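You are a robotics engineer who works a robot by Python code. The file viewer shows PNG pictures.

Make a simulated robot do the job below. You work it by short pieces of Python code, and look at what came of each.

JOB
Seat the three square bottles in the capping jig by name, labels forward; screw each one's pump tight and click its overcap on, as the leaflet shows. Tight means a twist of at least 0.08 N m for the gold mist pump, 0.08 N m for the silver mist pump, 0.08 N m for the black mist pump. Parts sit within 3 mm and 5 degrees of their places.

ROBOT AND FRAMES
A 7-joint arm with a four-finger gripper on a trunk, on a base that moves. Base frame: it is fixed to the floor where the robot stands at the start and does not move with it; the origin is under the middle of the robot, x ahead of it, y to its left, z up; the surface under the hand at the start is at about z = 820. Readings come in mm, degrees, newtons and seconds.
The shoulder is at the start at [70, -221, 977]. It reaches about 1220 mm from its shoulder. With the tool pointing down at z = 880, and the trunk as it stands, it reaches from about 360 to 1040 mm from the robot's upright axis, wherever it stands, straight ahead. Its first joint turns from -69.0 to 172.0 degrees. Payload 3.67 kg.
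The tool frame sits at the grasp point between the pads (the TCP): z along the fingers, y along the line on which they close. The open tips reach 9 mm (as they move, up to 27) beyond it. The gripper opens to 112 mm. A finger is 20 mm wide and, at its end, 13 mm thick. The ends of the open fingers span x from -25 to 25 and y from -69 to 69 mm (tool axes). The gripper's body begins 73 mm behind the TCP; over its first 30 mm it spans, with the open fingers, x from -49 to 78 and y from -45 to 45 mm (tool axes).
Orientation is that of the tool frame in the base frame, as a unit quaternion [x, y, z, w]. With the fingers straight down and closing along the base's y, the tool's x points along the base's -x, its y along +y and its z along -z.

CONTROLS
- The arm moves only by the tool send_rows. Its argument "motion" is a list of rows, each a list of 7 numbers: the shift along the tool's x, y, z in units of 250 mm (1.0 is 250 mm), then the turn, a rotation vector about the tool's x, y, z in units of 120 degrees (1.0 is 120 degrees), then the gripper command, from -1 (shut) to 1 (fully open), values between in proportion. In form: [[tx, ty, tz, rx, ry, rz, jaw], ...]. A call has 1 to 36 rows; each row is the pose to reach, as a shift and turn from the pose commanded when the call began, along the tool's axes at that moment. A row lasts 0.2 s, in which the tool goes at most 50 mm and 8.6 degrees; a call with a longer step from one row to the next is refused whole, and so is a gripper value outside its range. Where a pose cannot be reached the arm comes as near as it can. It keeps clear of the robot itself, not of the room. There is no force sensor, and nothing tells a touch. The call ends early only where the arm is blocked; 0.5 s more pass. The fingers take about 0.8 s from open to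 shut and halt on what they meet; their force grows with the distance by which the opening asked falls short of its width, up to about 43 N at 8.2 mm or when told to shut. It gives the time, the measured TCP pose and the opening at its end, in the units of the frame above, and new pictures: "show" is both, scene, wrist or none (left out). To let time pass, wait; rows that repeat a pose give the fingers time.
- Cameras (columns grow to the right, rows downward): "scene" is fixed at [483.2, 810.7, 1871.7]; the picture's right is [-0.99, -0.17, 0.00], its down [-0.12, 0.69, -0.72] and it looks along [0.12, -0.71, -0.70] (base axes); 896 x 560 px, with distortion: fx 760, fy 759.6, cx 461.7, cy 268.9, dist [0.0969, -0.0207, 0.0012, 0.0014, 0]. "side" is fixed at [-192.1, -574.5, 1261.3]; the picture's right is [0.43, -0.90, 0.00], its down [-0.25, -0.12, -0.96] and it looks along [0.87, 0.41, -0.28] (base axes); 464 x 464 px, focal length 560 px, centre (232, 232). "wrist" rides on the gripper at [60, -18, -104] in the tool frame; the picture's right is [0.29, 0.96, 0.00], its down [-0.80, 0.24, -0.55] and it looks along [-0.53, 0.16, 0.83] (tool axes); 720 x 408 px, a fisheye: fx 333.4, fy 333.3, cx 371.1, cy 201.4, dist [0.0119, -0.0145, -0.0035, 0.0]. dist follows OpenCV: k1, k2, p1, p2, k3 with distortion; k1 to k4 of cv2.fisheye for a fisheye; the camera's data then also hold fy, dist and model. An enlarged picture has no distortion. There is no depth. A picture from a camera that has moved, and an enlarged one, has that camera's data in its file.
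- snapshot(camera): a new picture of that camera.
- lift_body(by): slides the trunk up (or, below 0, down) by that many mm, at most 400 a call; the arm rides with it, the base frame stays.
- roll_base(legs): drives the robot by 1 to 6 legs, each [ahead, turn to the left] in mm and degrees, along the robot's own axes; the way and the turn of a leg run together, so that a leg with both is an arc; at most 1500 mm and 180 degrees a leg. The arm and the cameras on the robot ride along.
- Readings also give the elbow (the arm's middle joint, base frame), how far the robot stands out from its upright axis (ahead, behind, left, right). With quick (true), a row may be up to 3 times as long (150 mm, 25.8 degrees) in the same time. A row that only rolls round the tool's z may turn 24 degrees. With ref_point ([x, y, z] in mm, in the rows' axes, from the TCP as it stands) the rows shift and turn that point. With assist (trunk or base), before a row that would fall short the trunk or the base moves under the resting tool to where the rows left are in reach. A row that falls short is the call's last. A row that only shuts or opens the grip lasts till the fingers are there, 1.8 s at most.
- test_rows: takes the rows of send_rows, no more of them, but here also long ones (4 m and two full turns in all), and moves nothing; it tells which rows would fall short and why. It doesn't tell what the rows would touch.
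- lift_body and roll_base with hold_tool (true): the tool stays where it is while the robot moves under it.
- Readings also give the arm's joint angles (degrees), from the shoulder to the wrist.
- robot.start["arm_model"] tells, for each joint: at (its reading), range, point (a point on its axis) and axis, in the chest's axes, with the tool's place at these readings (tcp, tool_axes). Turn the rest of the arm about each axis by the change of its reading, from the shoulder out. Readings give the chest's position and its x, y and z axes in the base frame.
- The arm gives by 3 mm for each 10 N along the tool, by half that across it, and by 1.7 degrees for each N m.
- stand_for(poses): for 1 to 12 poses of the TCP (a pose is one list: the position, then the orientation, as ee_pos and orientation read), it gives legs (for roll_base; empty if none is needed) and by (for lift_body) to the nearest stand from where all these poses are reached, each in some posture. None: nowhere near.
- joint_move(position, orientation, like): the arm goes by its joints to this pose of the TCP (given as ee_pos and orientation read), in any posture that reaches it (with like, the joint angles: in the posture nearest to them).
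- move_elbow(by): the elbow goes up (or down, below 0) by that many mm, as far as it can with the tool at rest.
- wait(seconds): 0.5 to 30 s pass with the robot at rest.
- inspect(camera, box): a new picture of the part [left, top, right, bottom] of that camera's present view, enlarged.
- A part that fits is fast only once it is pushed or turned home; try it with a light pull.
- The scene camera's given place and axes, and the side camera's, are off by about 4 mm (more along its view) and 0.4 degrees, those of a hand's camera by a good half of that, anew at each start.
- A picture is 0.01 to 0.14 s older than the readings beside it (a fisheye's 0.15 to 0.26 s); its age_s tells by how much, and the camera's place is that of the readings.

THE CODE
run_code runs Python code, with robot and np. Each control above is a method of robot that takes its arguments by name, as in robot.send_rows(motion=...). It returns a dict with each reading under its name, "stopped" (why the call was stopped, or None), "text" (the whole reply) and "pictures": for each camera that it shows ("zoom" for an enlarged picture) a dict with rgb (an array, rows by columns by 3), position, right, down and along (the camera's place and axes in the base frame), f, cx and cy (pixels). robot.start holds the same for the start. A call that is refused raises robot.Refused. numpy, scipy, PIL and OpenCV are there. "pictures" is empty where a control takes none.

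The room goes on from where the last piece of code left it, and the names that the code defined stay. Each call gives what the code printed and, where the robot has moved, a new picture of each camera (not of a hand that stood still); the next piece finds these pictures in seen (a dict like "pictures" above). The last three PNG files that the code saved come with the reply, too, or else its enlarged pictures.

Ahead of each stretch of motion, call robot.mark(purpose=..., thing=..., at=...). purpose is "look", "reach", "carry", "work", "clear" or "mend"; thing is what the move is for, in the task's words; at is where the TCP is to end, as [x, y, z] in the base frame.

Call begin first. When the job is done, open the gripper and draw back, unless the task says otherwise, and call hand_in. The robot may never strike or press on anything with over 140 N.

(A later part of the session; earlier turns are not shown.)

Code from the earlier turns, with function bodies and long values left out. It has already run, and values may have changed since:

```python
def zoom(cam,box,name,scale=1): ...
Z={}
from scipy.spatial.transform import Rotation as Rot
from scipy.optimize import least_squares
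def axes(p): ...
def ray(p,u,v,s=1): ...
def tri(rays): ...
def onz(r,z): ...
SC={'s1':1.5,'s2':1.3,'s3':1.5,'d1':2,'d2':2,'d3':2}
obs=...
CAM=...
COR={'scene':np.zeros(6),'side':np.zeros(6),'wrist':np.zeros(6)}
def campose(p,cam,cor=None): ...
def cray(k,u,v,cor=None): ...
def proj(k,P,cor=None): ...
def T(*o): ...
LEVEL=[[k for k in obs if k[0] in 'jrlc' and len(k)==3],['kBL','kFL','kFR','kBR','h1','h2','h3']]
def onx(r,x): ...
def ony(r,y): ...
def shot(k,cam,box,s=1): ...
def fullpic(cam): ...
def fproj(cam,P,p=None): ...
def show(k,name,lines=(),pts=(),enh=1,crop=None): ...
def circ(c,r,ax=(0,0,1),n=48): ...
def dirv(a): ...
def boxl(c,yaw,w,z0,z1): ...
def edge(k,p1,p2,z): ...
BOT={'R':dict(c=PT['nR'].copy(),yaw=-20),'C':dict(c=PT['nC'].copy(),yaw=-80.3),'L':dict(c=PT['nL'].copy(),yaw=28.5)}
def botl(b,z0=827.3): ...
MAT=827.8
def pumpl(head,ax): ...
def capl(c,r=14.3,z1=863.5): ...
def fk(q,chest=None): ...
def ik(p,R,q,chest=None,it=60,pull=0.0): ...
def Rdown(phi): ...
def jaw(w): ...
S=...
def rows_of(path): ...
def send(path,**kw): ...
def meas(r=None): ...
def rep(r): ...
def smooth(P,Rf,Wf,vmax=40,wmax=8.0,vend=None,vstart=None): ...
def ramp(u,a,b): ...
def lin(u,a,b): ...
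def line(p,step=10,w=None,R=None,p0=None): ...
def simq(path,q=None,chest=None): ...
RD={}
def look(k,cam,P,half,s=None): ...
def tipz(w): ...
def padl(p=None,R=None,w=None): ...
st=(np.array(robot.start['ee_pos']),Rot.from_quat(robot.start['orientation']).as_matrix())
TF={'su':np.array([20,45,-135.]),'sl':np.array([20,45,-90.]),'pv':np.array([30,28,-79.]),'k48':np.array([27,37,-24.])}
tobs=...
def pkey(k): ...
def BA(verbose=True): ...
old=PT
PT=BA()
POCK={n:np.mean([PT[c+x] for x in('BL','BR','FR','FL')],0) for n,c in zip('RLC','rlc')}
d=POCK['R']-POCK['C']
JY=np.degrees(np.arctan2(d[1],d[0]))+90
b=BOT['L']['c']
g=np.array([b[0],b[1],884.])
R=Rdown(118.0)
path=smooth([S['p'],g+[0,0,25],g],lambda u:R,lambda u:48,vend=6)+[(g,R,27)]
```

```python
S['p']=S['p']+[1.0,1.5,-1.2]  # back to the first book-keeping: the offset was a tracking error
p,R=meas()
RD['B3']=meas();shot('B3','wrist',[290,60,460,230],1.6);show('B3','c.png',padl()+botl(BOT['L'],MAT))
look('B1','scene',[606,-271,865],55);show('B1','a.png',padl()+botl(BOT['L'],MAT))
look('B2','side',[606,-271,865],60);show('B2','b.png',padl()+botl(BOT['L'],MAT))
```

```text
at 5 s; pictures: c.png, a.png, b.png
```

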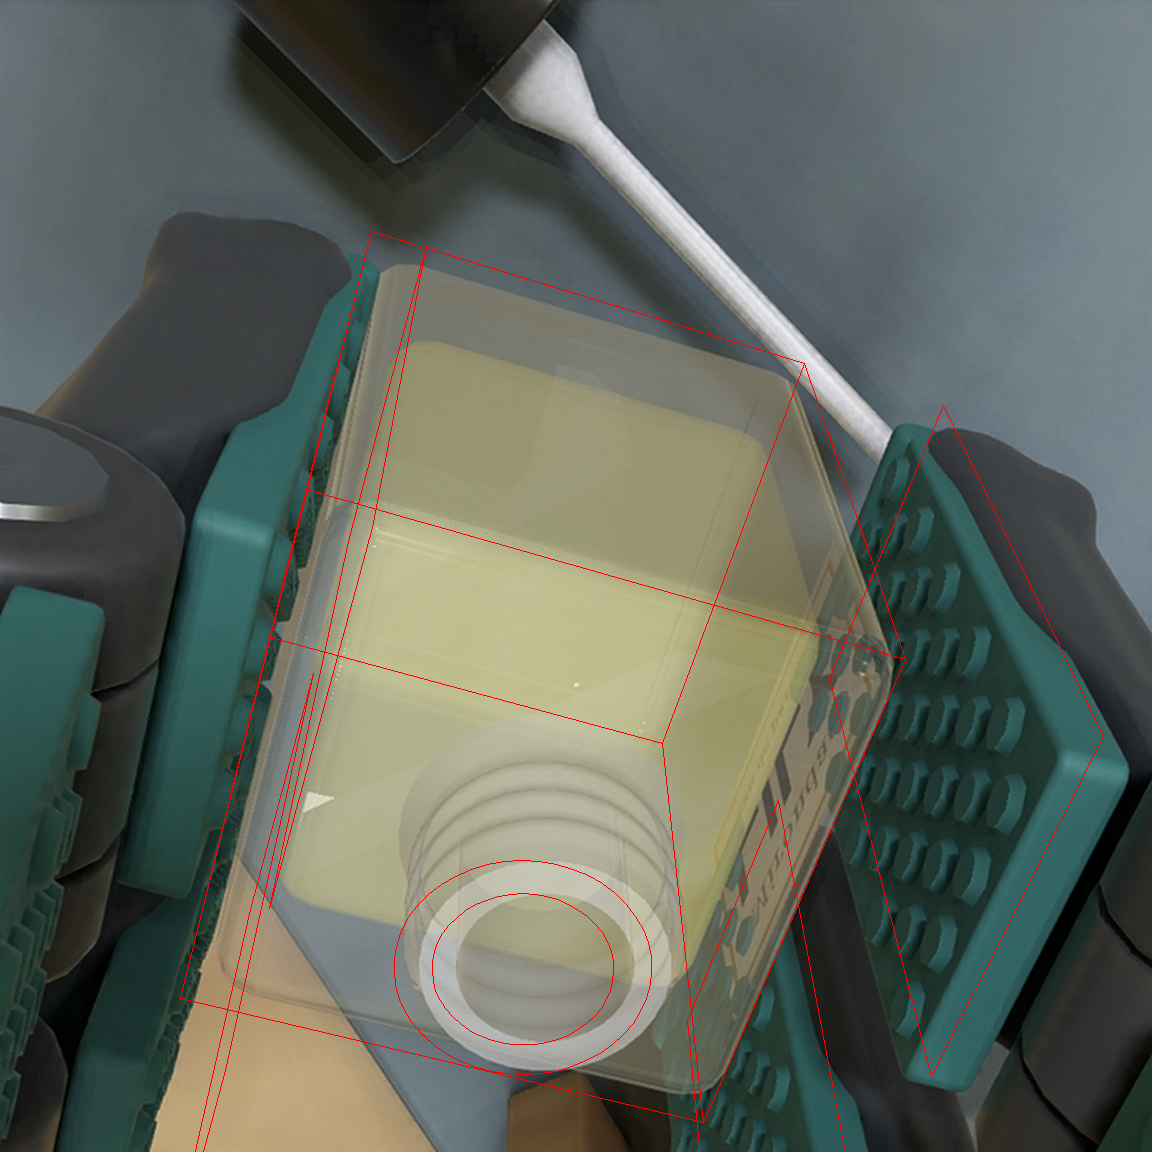

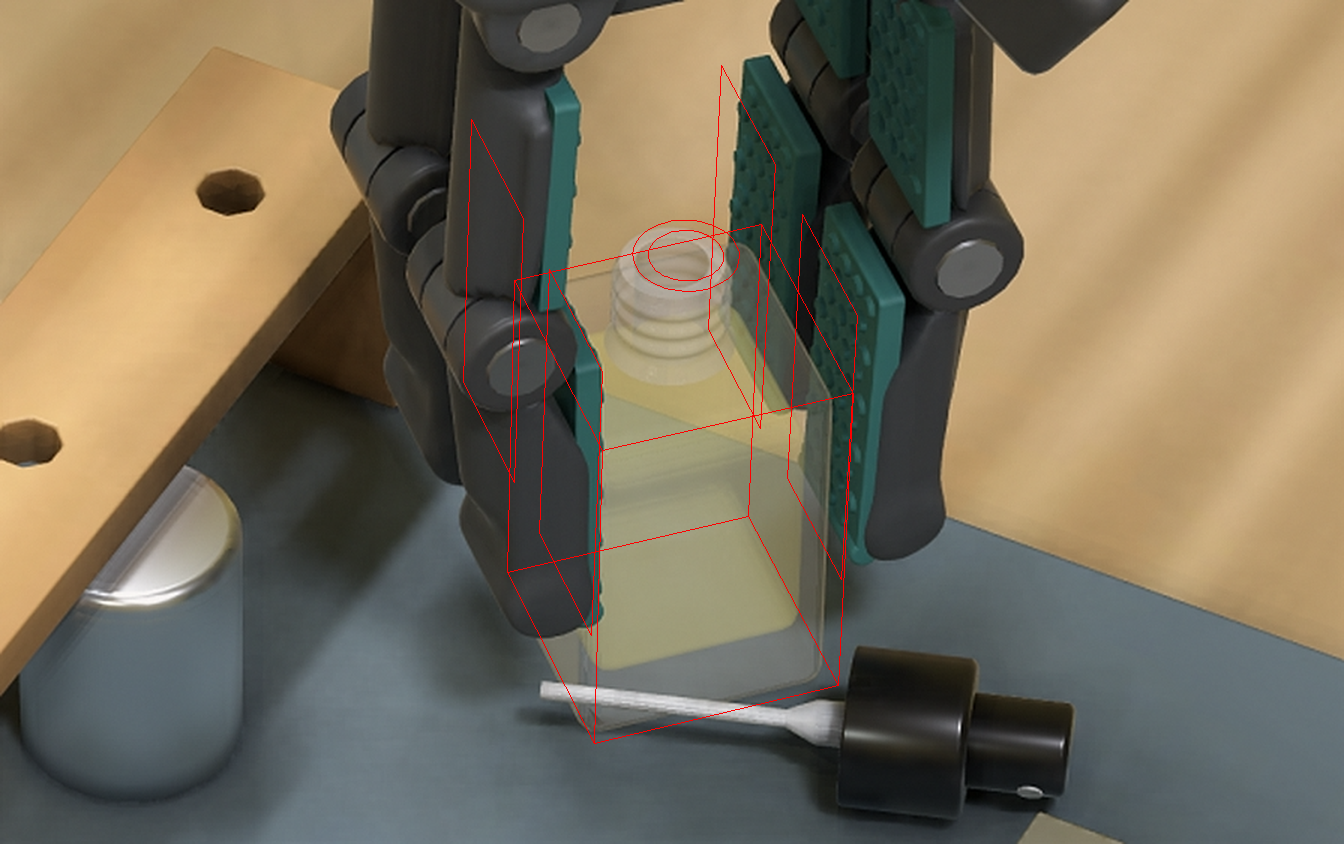

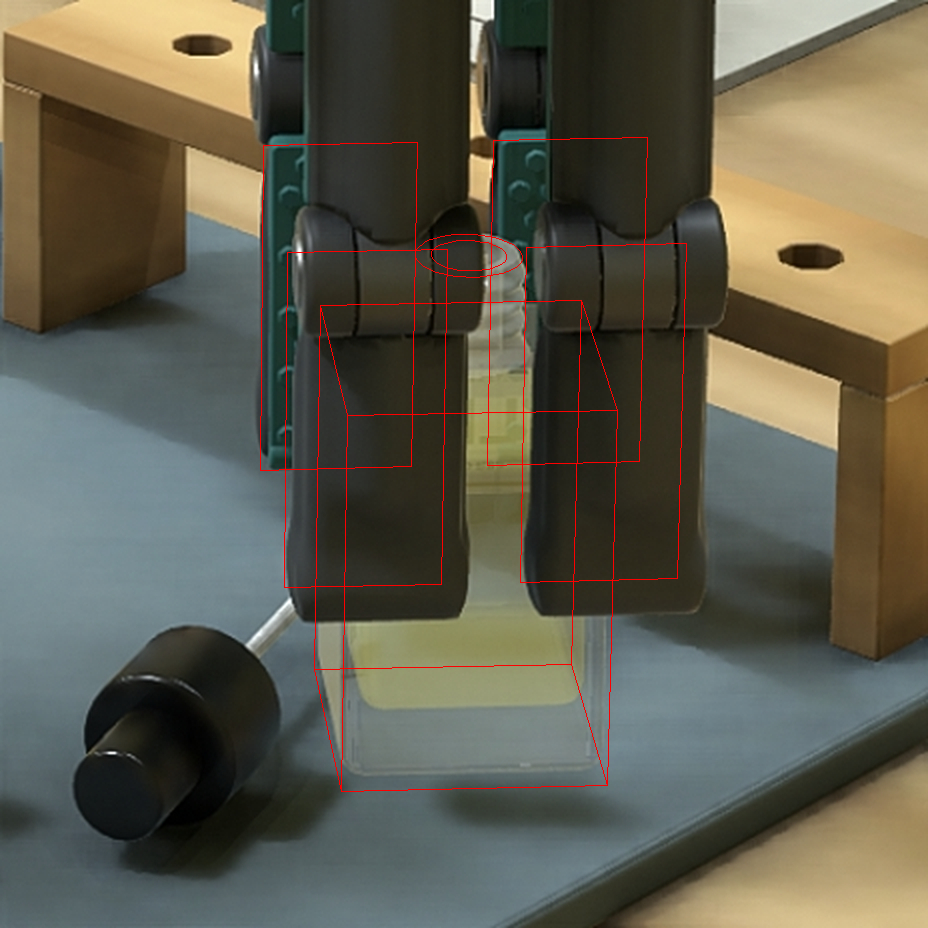

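```python
p0=S['p'].copy();c=POCK['L'];hov=np.array([c[0],c[1],915.])
path=smooth([p0,p0+[0,0,25],[590,-225,932],[560,-135,928],hov],lambda u:Rdown(118+(JY+90-118)*lin(u,.22,.97)),lambda u:27,vend=6)
print(len(path))
robot.mark(purpose='carry',thing='LILY bottle',at=[c[0],c[1],888])
r=send(path)
p,R=meas()
RD['B3']=meas();shot('B3','wrist',[280,40,470,230],1.6);show('B3','c.png',padl()+boxl(c,JY,36,853.7,853.7))
look('B1','scene',[c[0],c[1],885],60);show('B1','a.png',boxl(c,JY,36,853.7,853.7))
look('B2','side',[c[0],c[1],885],60);show('B2','b.png',boxl(c,JY,36,853.7,853.7))
```

```text
19
t 8.8 stop None pos [ 557.5 -115.2  914.6] err [ 2.6  0.6 -0.4] rot err [0.23, -0.12, -0.09] w 34.1 
  q [164.3, 7.4, 18.4, 125.6, -17.1, -42.7, -42.3] elbow [241.8, -276.2, 1467.0] chest [0.2, 0.0, 977.5]
at 9 s; pictures: scene, wrist, side, c.png, a.png, b.png
```

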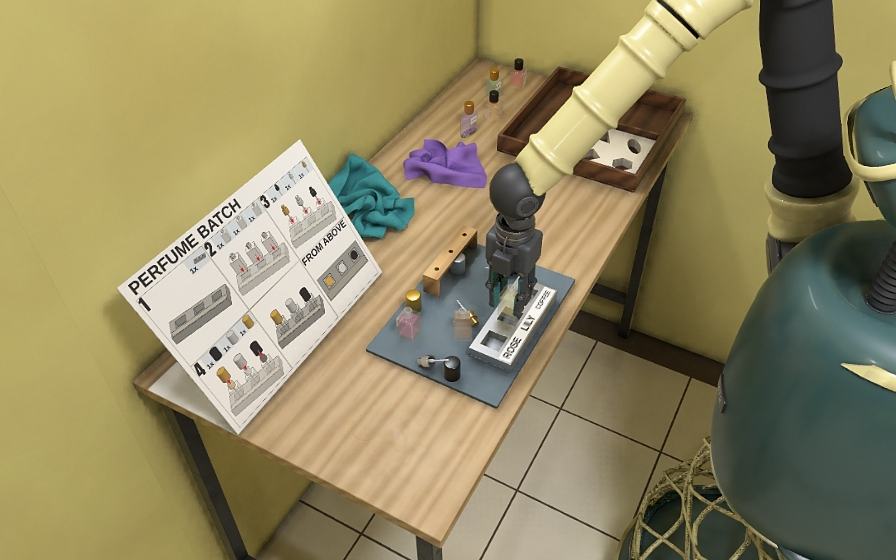

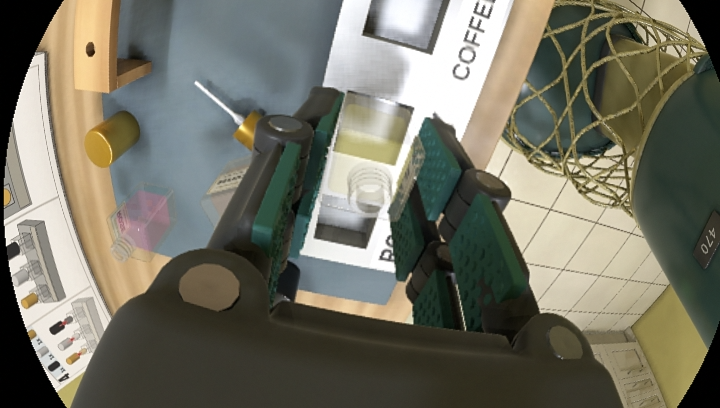

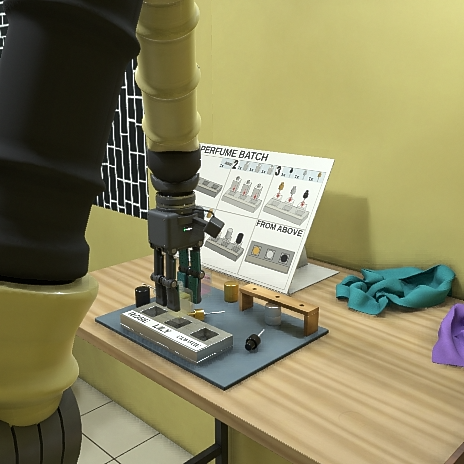

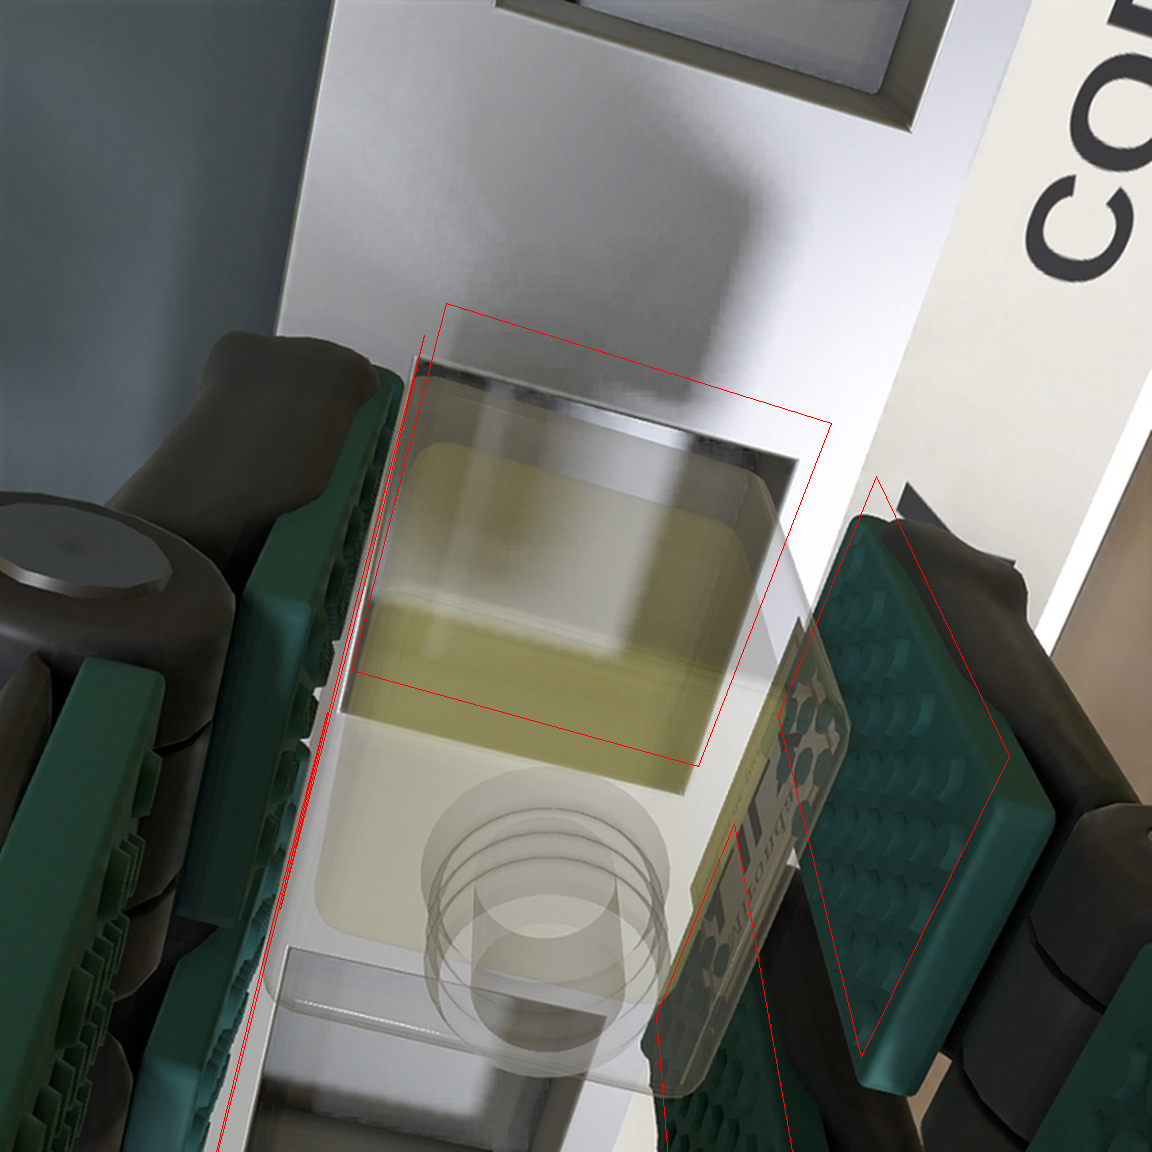

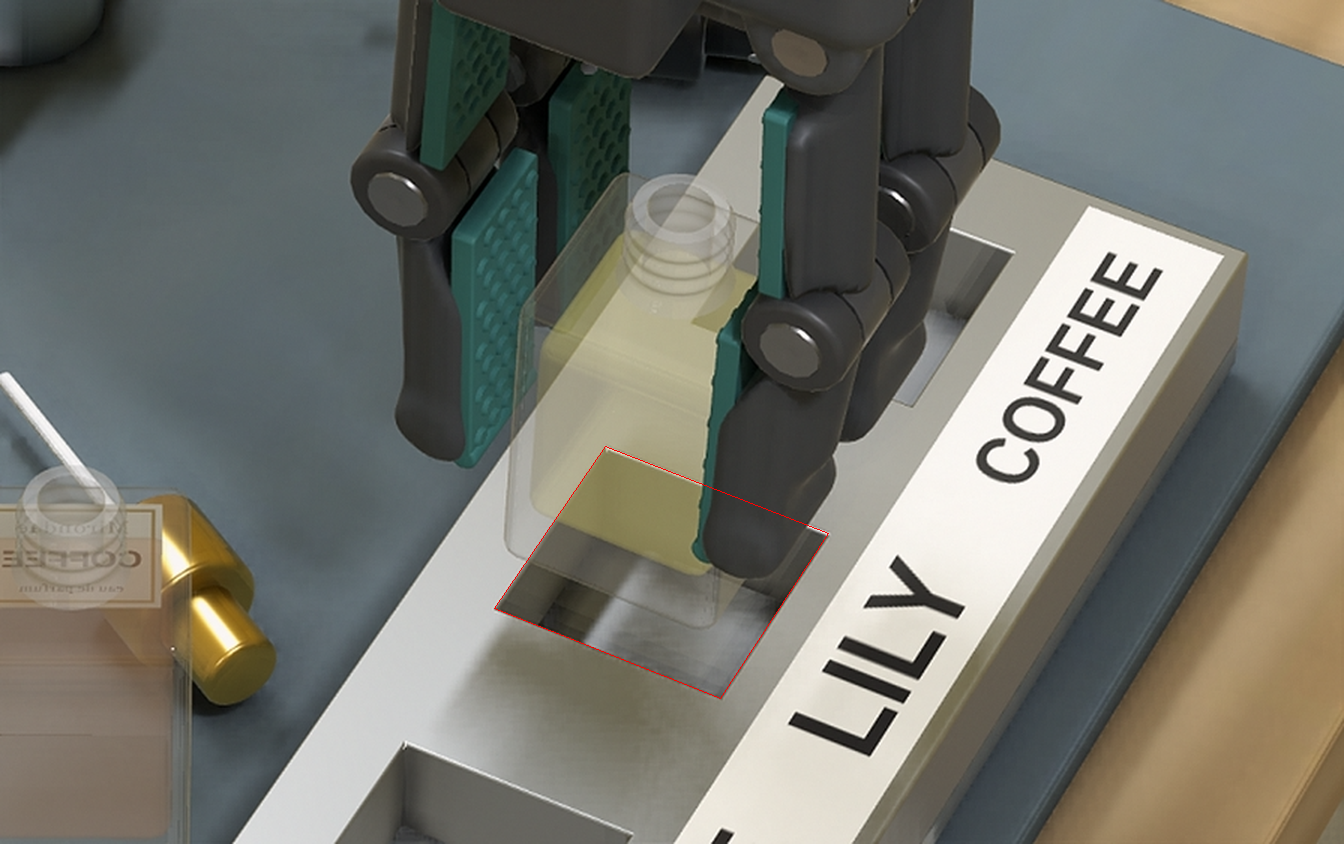

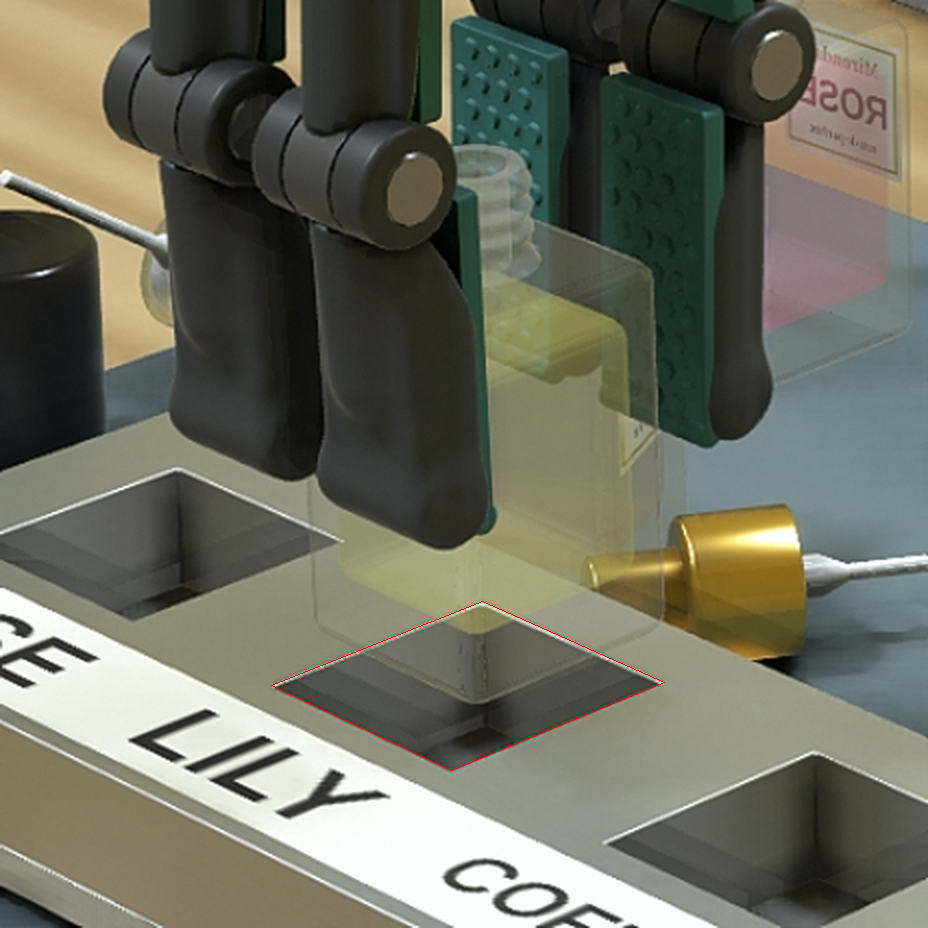

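```python
for k,v in {'lBR':(416,357),'lFR':(798,460),'lFL':(683,795),'lBL':(341,711),'cBL':(495,6),'cFL':(912,132),'rBR':(289,947)}.items(): obs[k].append(('B3',*v))
TF['k34']=np.array([25.7,30,-22.])
tobs+=[('k34',-1,-1,'B1',398,200),('k34',-1,1,'B1',789,349),('pv',-1,1,'B1',799,52),('k34',1,1,'B2',414,188),('k34',1,-1,'B2',778,65)]
old=PT;PT=BA()
for k in ['nL','nC','nR','lBL','rBL','cFR','Bk_tip','Sg_tip']: print(k,PT[k],PT[k]-old[k])
POCK={n:np.mean([PT[c+x] for x in('BL','BR','FR','FL')],0) for n,c in zip('RLC','rlc')};print(POCK)
nk,e=T(('B1',681,209),('B2',483,163));print('neck',nk,e,'rel pocket',nk-POCK['L'],'in tool',meas()[1].T@(nk-meas()[0]))
bb={'c':nk,'yaw':JY}
show('B1','a.png',botl(bb,nk[2]-65.7),enh=2);show('B2','b.png',botl(bb,nk[2]-65.7),enh=2)
```

```text
scene [2.56, 0.49, 6.43, 0.11, 0.19, -0.05]
side [-1.37, -1.25, -0.62, -0.06, 0.0, -0.15]
wrist [0.95, -0.19, -0.72, -0.12, 0.25, -0.15]
tool res k48 1 -1 A1 [ 0.5 -0.2]
pose (np.float64(552.5), np.float64(-481.6), np.float64(1132.7)) [-0.06, 0.0, 0.28, 0.02, -0.03, 0.23]
pose (np.float64(557.5), np.float64(-115.2), np.float64(914.6)) [-0.87, -0.29, 0.24, -0.09, 0.09, -0.46]
pose (np.float64(605.3), np.float64(-272.4), np.float64(936.5)) [1.38, 0.29, -0.61, -0.51, -0.02, -0.07]
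{'su': [18.9, 40.2, -128.7], 'sl': [18.9, 40.3, -86.8], 'pv': [26.4, 27.9, -77.8], 'k48': [27.6, 37.5, -23.2], 'k34': [26.6, 29.9, -22.8]}
rms 0.9269141518817656
nL [ 605.9 -269.9  893. ] [ 0.3  1.3 -0.4]
nC [635.5 -77.6 892.9] [ 0.7  1.9 -0.2]
nR [729.4 -62.8 893.3] [ 0.9  1.8 -0.2]
lBL [ 577.9 -102.6  853.3] [ 0.4  1.9 -0.4]
rBL [598.9 -41.4 853.3] [ 0.7  2.  -0.4]
cFR [ 511.3 -186.5  853.3] [ 0.1  1.5 -0.4]
Bk_tip [ 620.  -246.2  837.6] [ 0.4  1.3 -0.5]
Sg_tip [643.7  17.2 871. ] [ 0.8  2.2 -0.2]
{'R': array([576. , -52.6, 853.3]), 'L': array([ 555.3, -114. ,  853.3]), 'C': array([ 534.4, -175.4,  853.3])}
neck [ 556.5 -117.4  925.4] [0.7, 0.7] rel pocket [ 1.2 -3.4 72.1] in tool [  2.3   0.3 -10.8]
at 9 s; pictures: a.png, b.png
```

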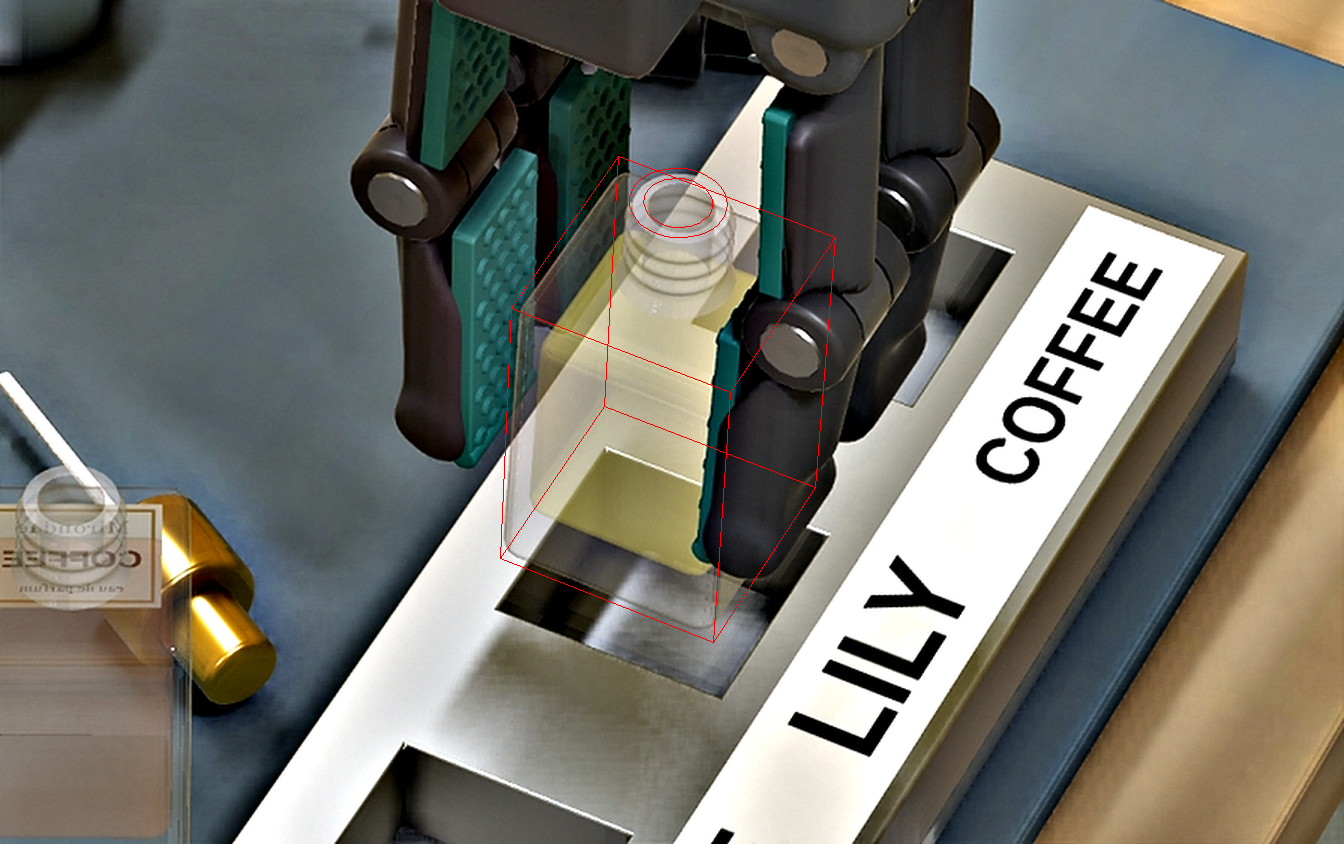

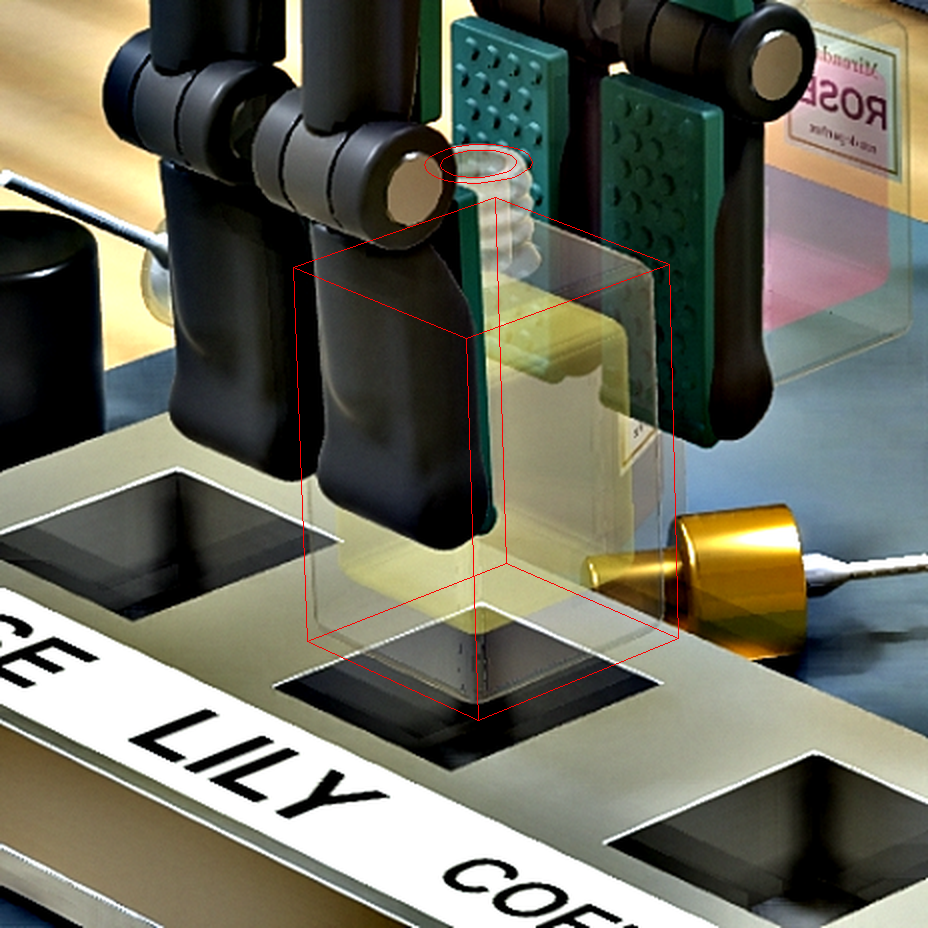

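```python
HIST=[]
p_before=meas()[0]
r=send(line(S['p']+[-1.2,3.3,-4.5],step=3))
print('moved',meas()[0]-p_before)
c=POCK['L']
look('C1','scene',[c[0],c[1],885],60);look('C2','side',[c[0],c[1],885],60)
nk2=nk+[-1.2,3.3,-4.5];bb={'c':nk2,'yaw':JY}
show('C1','a.png',botl(bb,nk2[2]-65.7),enh=2);show('C2','b.png',botl(bb,nk2[2]-65.7),enh=2)
```

```text
t 9.5 stop None pos [ 555.9 -113.3  910.3] err [ 2.2 -0.8 -0.2] rot err [0.16, -0.03, -0.25] w 34.1 
  q [164.0, 7.1, 18.5, 126.0, -17.1, -42.0, -42.0] elbow [246.4, -274.0, 1465.0] chest [0.1, 0.0, 977.5]
moved [-1.6  1.9 -4.3]
at 10 s; pictures: scene, wrist, side, a.png, b.png
```

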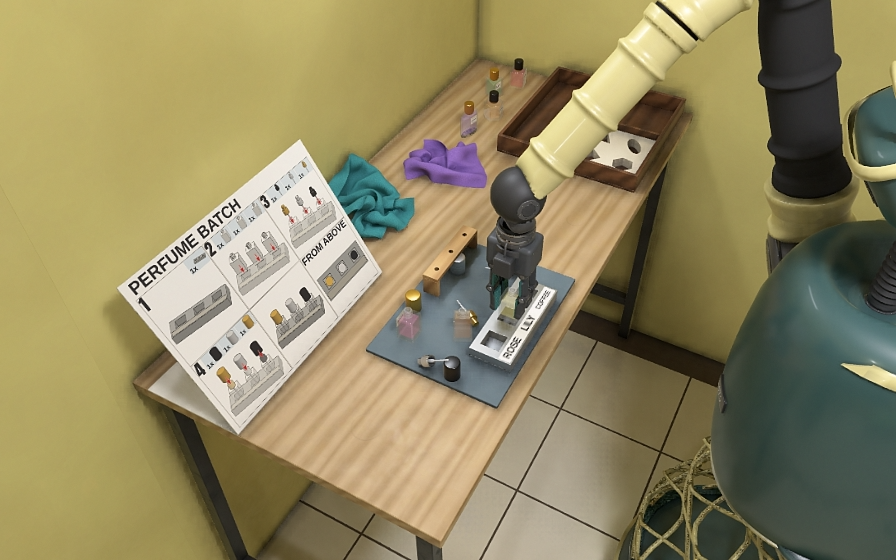

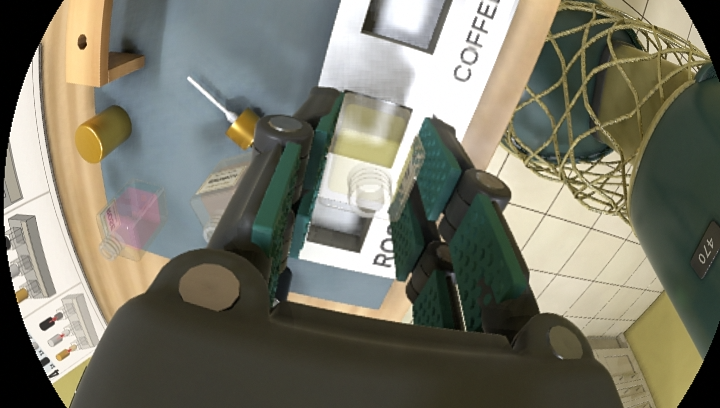

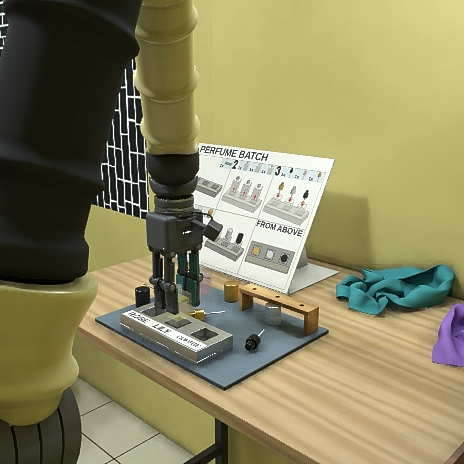

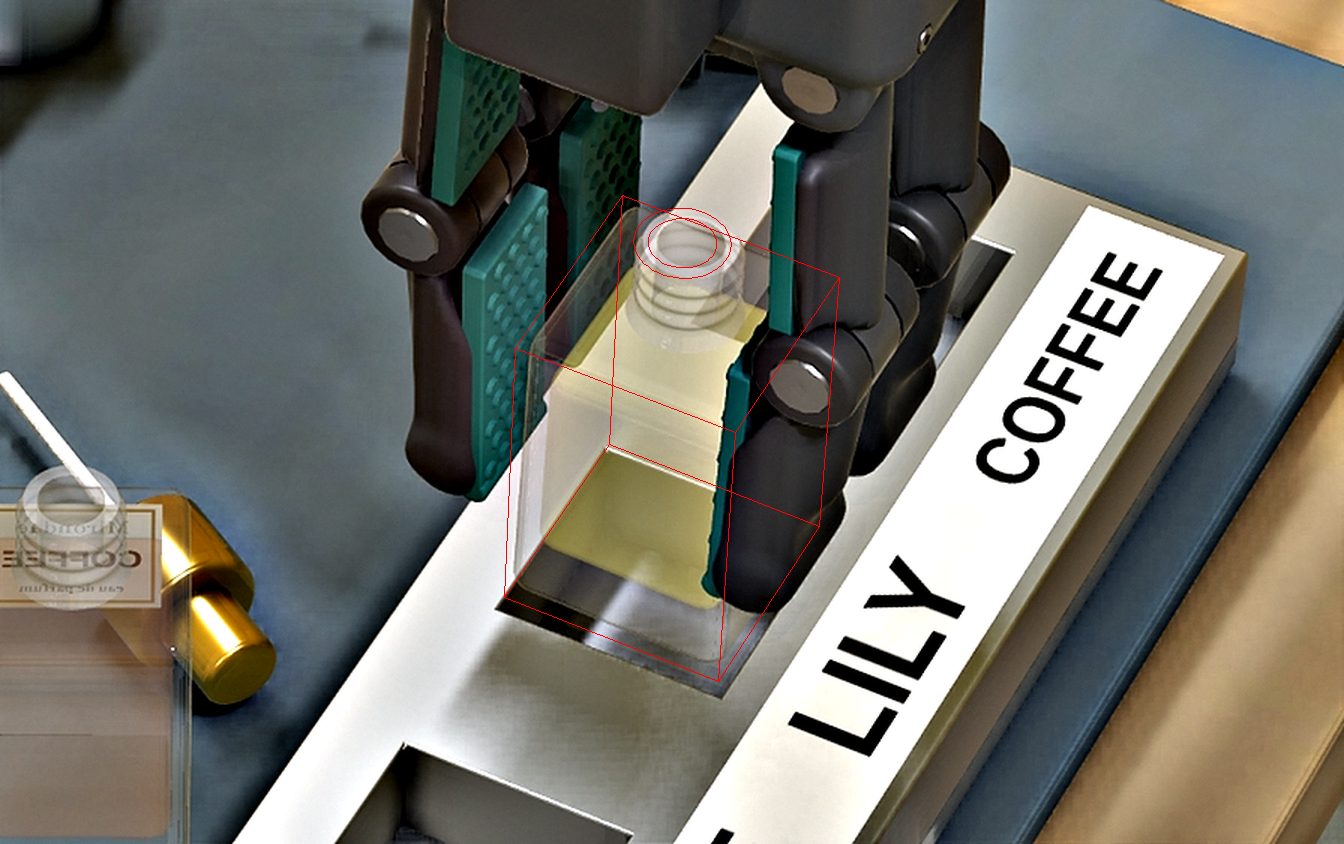

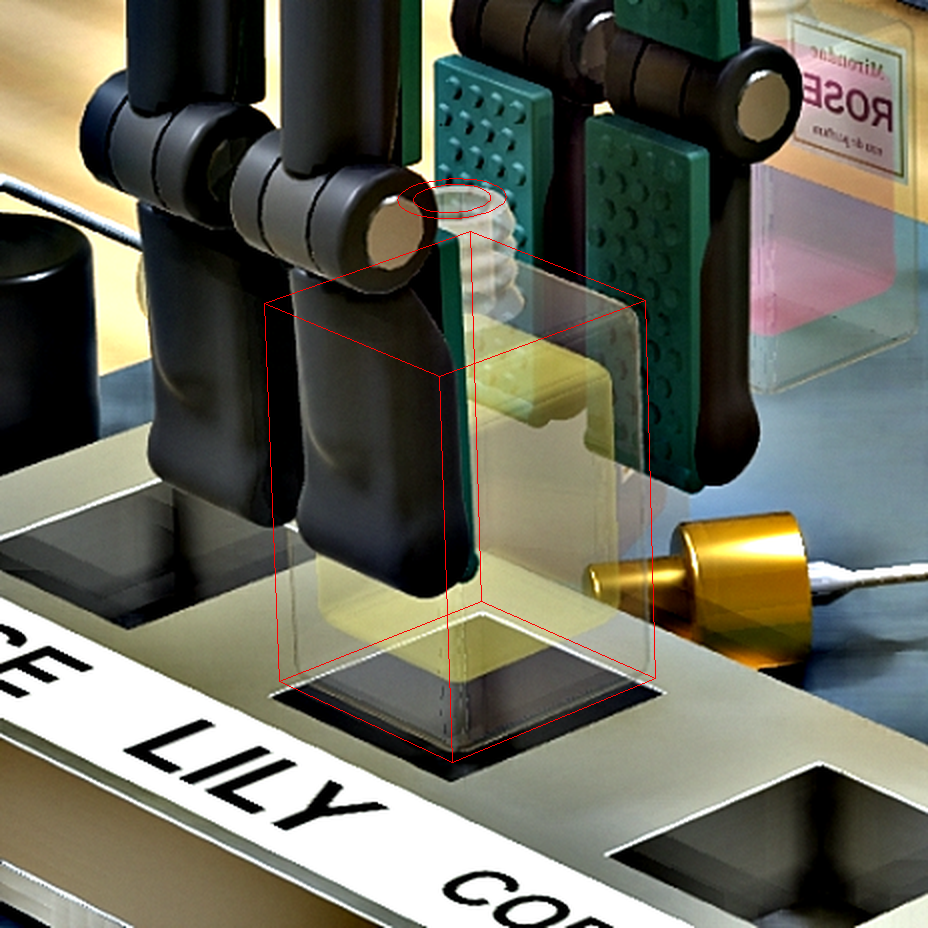

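```python
nk,e=T(('C1',690,243),('C2',463,199));print(nk-POCK['L'],e)
p_before=meas()[0];p1=S['p']+[0.4,1.3,-2]
r=send([(p1,S['R'],S['w'])]+line(p1+[0,0,-20.5],step=5,p0=p1))
print('moved',meas()[0]-p_before)
look('C1','scene',[c[0],c[1],875],60);look('C2','side',[c[0],c[1],875],60)
bb={'c':c,'yaw':JY}
show('C1','a.png',botl(bb,833.4),enh=2);show('C2','b.png',botl(bb,833.4),enh=2)
```

```text
[-0.5 -1.3 67.8] [0.7, 0.7]
t 10.9 stop None pos [ 554.9 -113.   890.8] err [ 0.8 -1.8  2.8] rot err [0.09, 0.07, -0.25] w 34.1 
  q [162.3, 6.3, 18.2, 126.7, -17.5, -39.6, -41.6] elbow [259.3, -265.1, 1460.2] chest [-0.0, -0.1, 977.6]
moved [ -1.    0.3 -19.5]
at 11 s; pictures: scene, wrist, side, a.png, b.png
```

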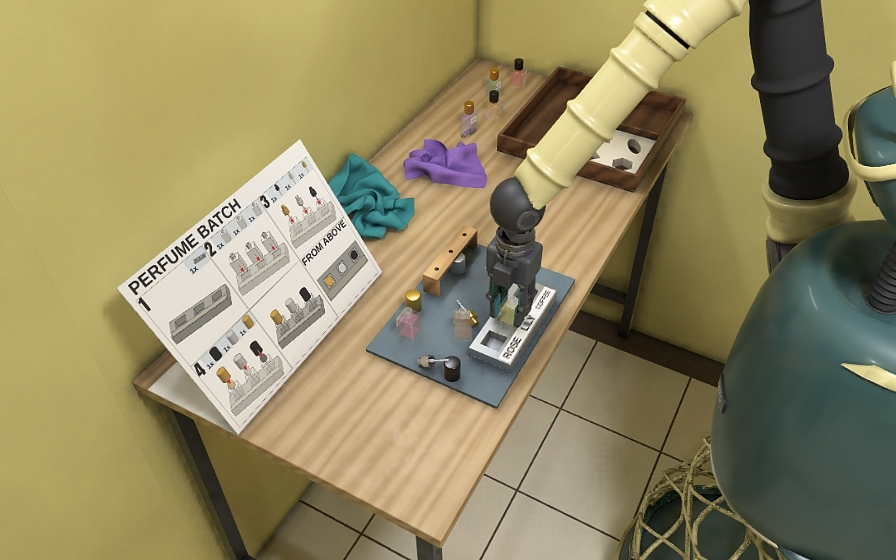

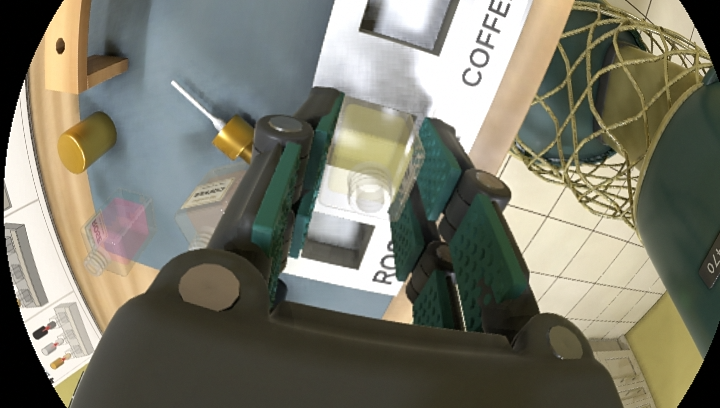

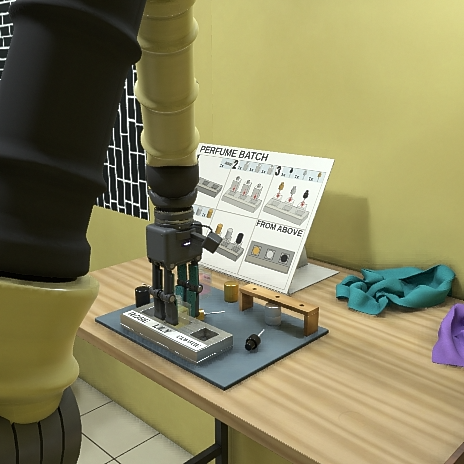

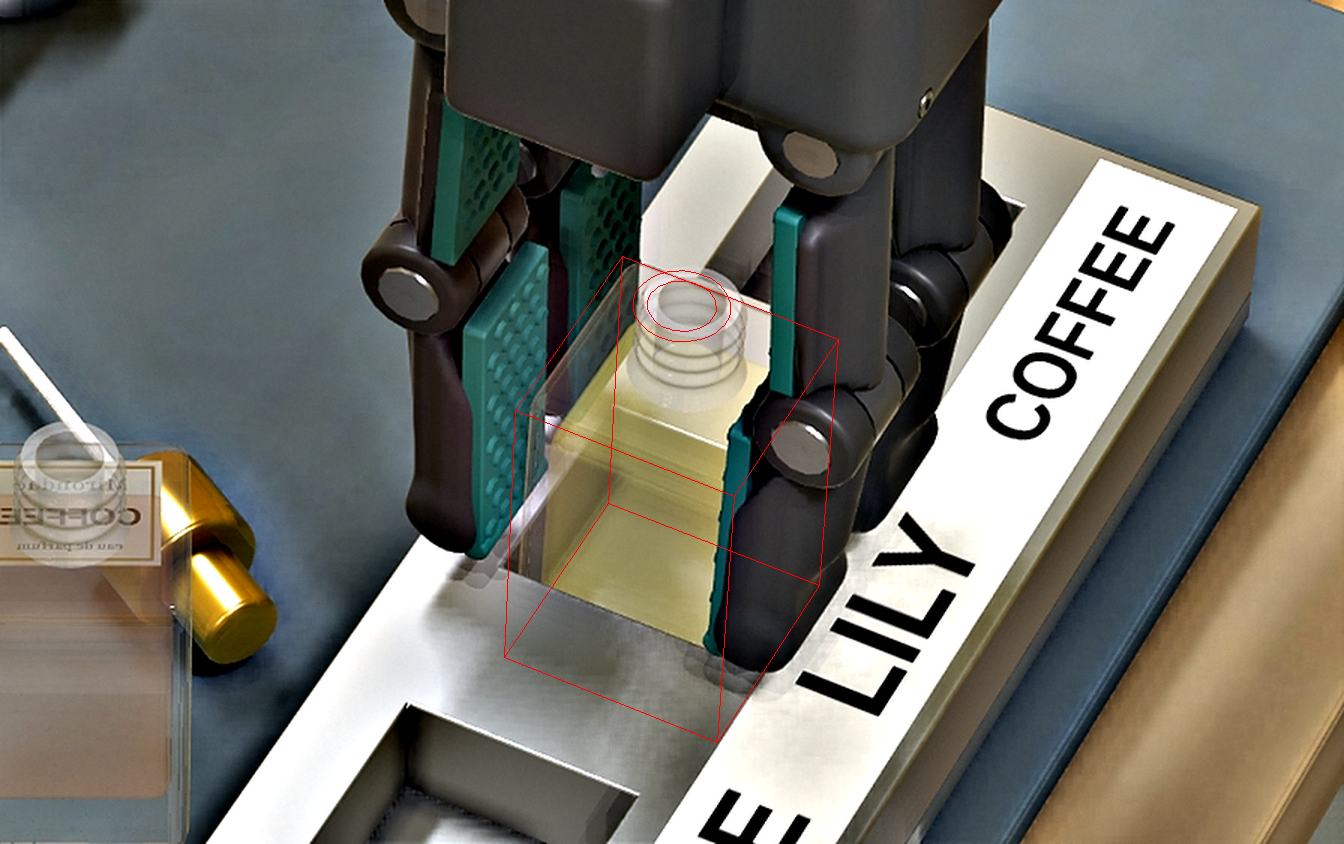

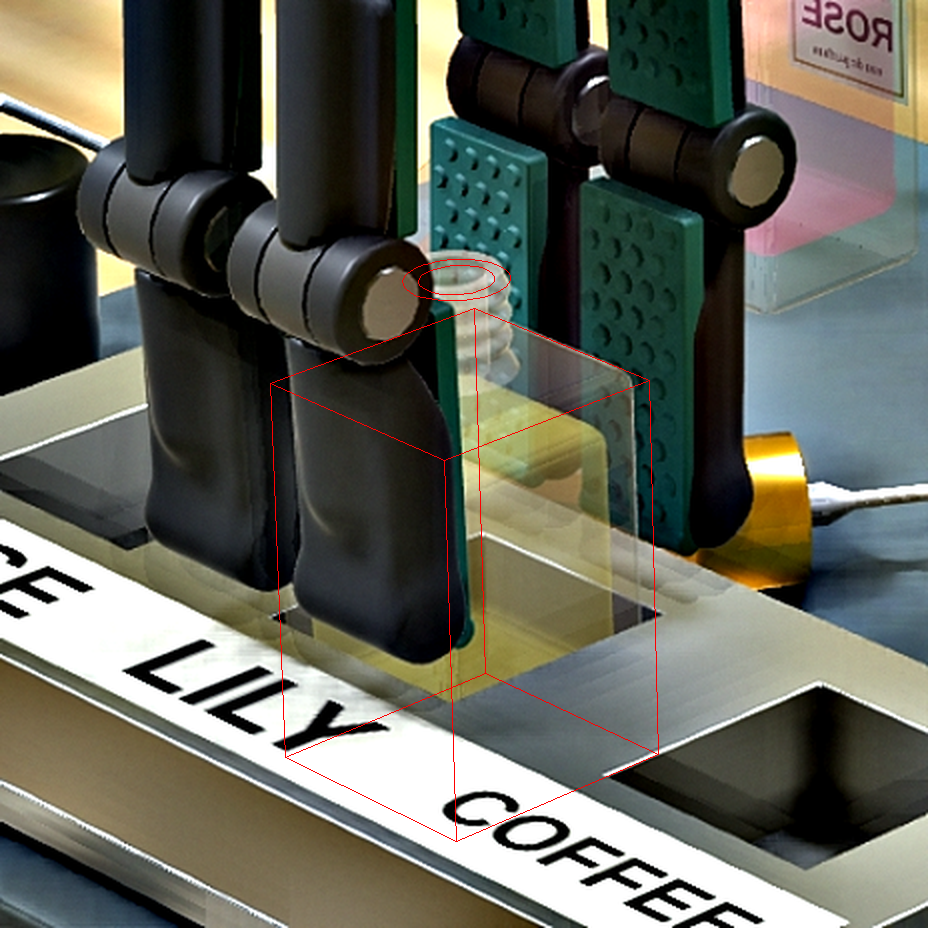

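```python
p0=S['p'].copy();R0=S['R'];f0=JY+90
robot.mark(purpose='clear',thing='LILY bottle',at=list(p0+[0,0,48]))
send([(p0,R0,48)]+line(p0+[0,0,46],step=23,w=48))
b=PT['nC'];g=np.array([b[0],b[1],887.]);p0=S['p'].copy()
path=smooth([p0,[590,-98,944],g+[0,0,50],g+[0,0,25],g],lambda u:Rdown(f0+(189.4-f0)*lin(u,0,.5)),lambda u:48,vend=6,vstart=20)+[(g,Rdown(189.4),27)]
robot.mark(purpose='reach',thing='COFFEE bottle',at=list(g))
r=send(path)
p,R=meas();print('bottle in tool',R.T@(b-p))
RD['B3']=meas() if False else RD['B3']
RD['D3']=meas();shot('D3','wrist',[290,60,460,230],1.6);show('D3','c.png',padl()+botl({'c':b,'yaw':-80.6},827.5))
look('D1','scene',[595,-95,875],70);show('D1','a.png',botl({'c':b,'yaw':-80.6},827.5)+botl({'c':POCK['L'],'yaw':JY},833.4))
look('D2','side',[595,-95,875],70);show('D2','b.png',botl({'c':b,'yaw':-80.6},827.5)+botl({'c':POCK['L'],'yaw':JY},833.4))
```

```text
t 12.2 stop None pos [ 554.8 -111.8  936.9] err [ 0.7 -0.6  2.9] rot err [0.0, 0.0, -0.25] w 47.6 
  q [166.0, 7.8, 19.3, 124.8, -16.5, -45.6, -42.2] elbow [228.7, -280.3, 1469.9] chest [-0.1, 0.1, 977.4]
t 15.5 stop None pos [637.8 -77.7 888.4] err [ 2.3 -0.1  1.4] rot err [0.01, -0.11, 0.36] w 34.1 
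  q [158.6, -9.4, 10.3, 115.0, 7.1, -42.3, -1.8] elbow [289.2, -129.7, 1439.5] chest [-0.0, 0.1, 977.5]
bottle in tool [ 2.3  0.5 -4.5]
at 16 s; pictures: scene, wrist, side, c.png, a.png, b.png
```

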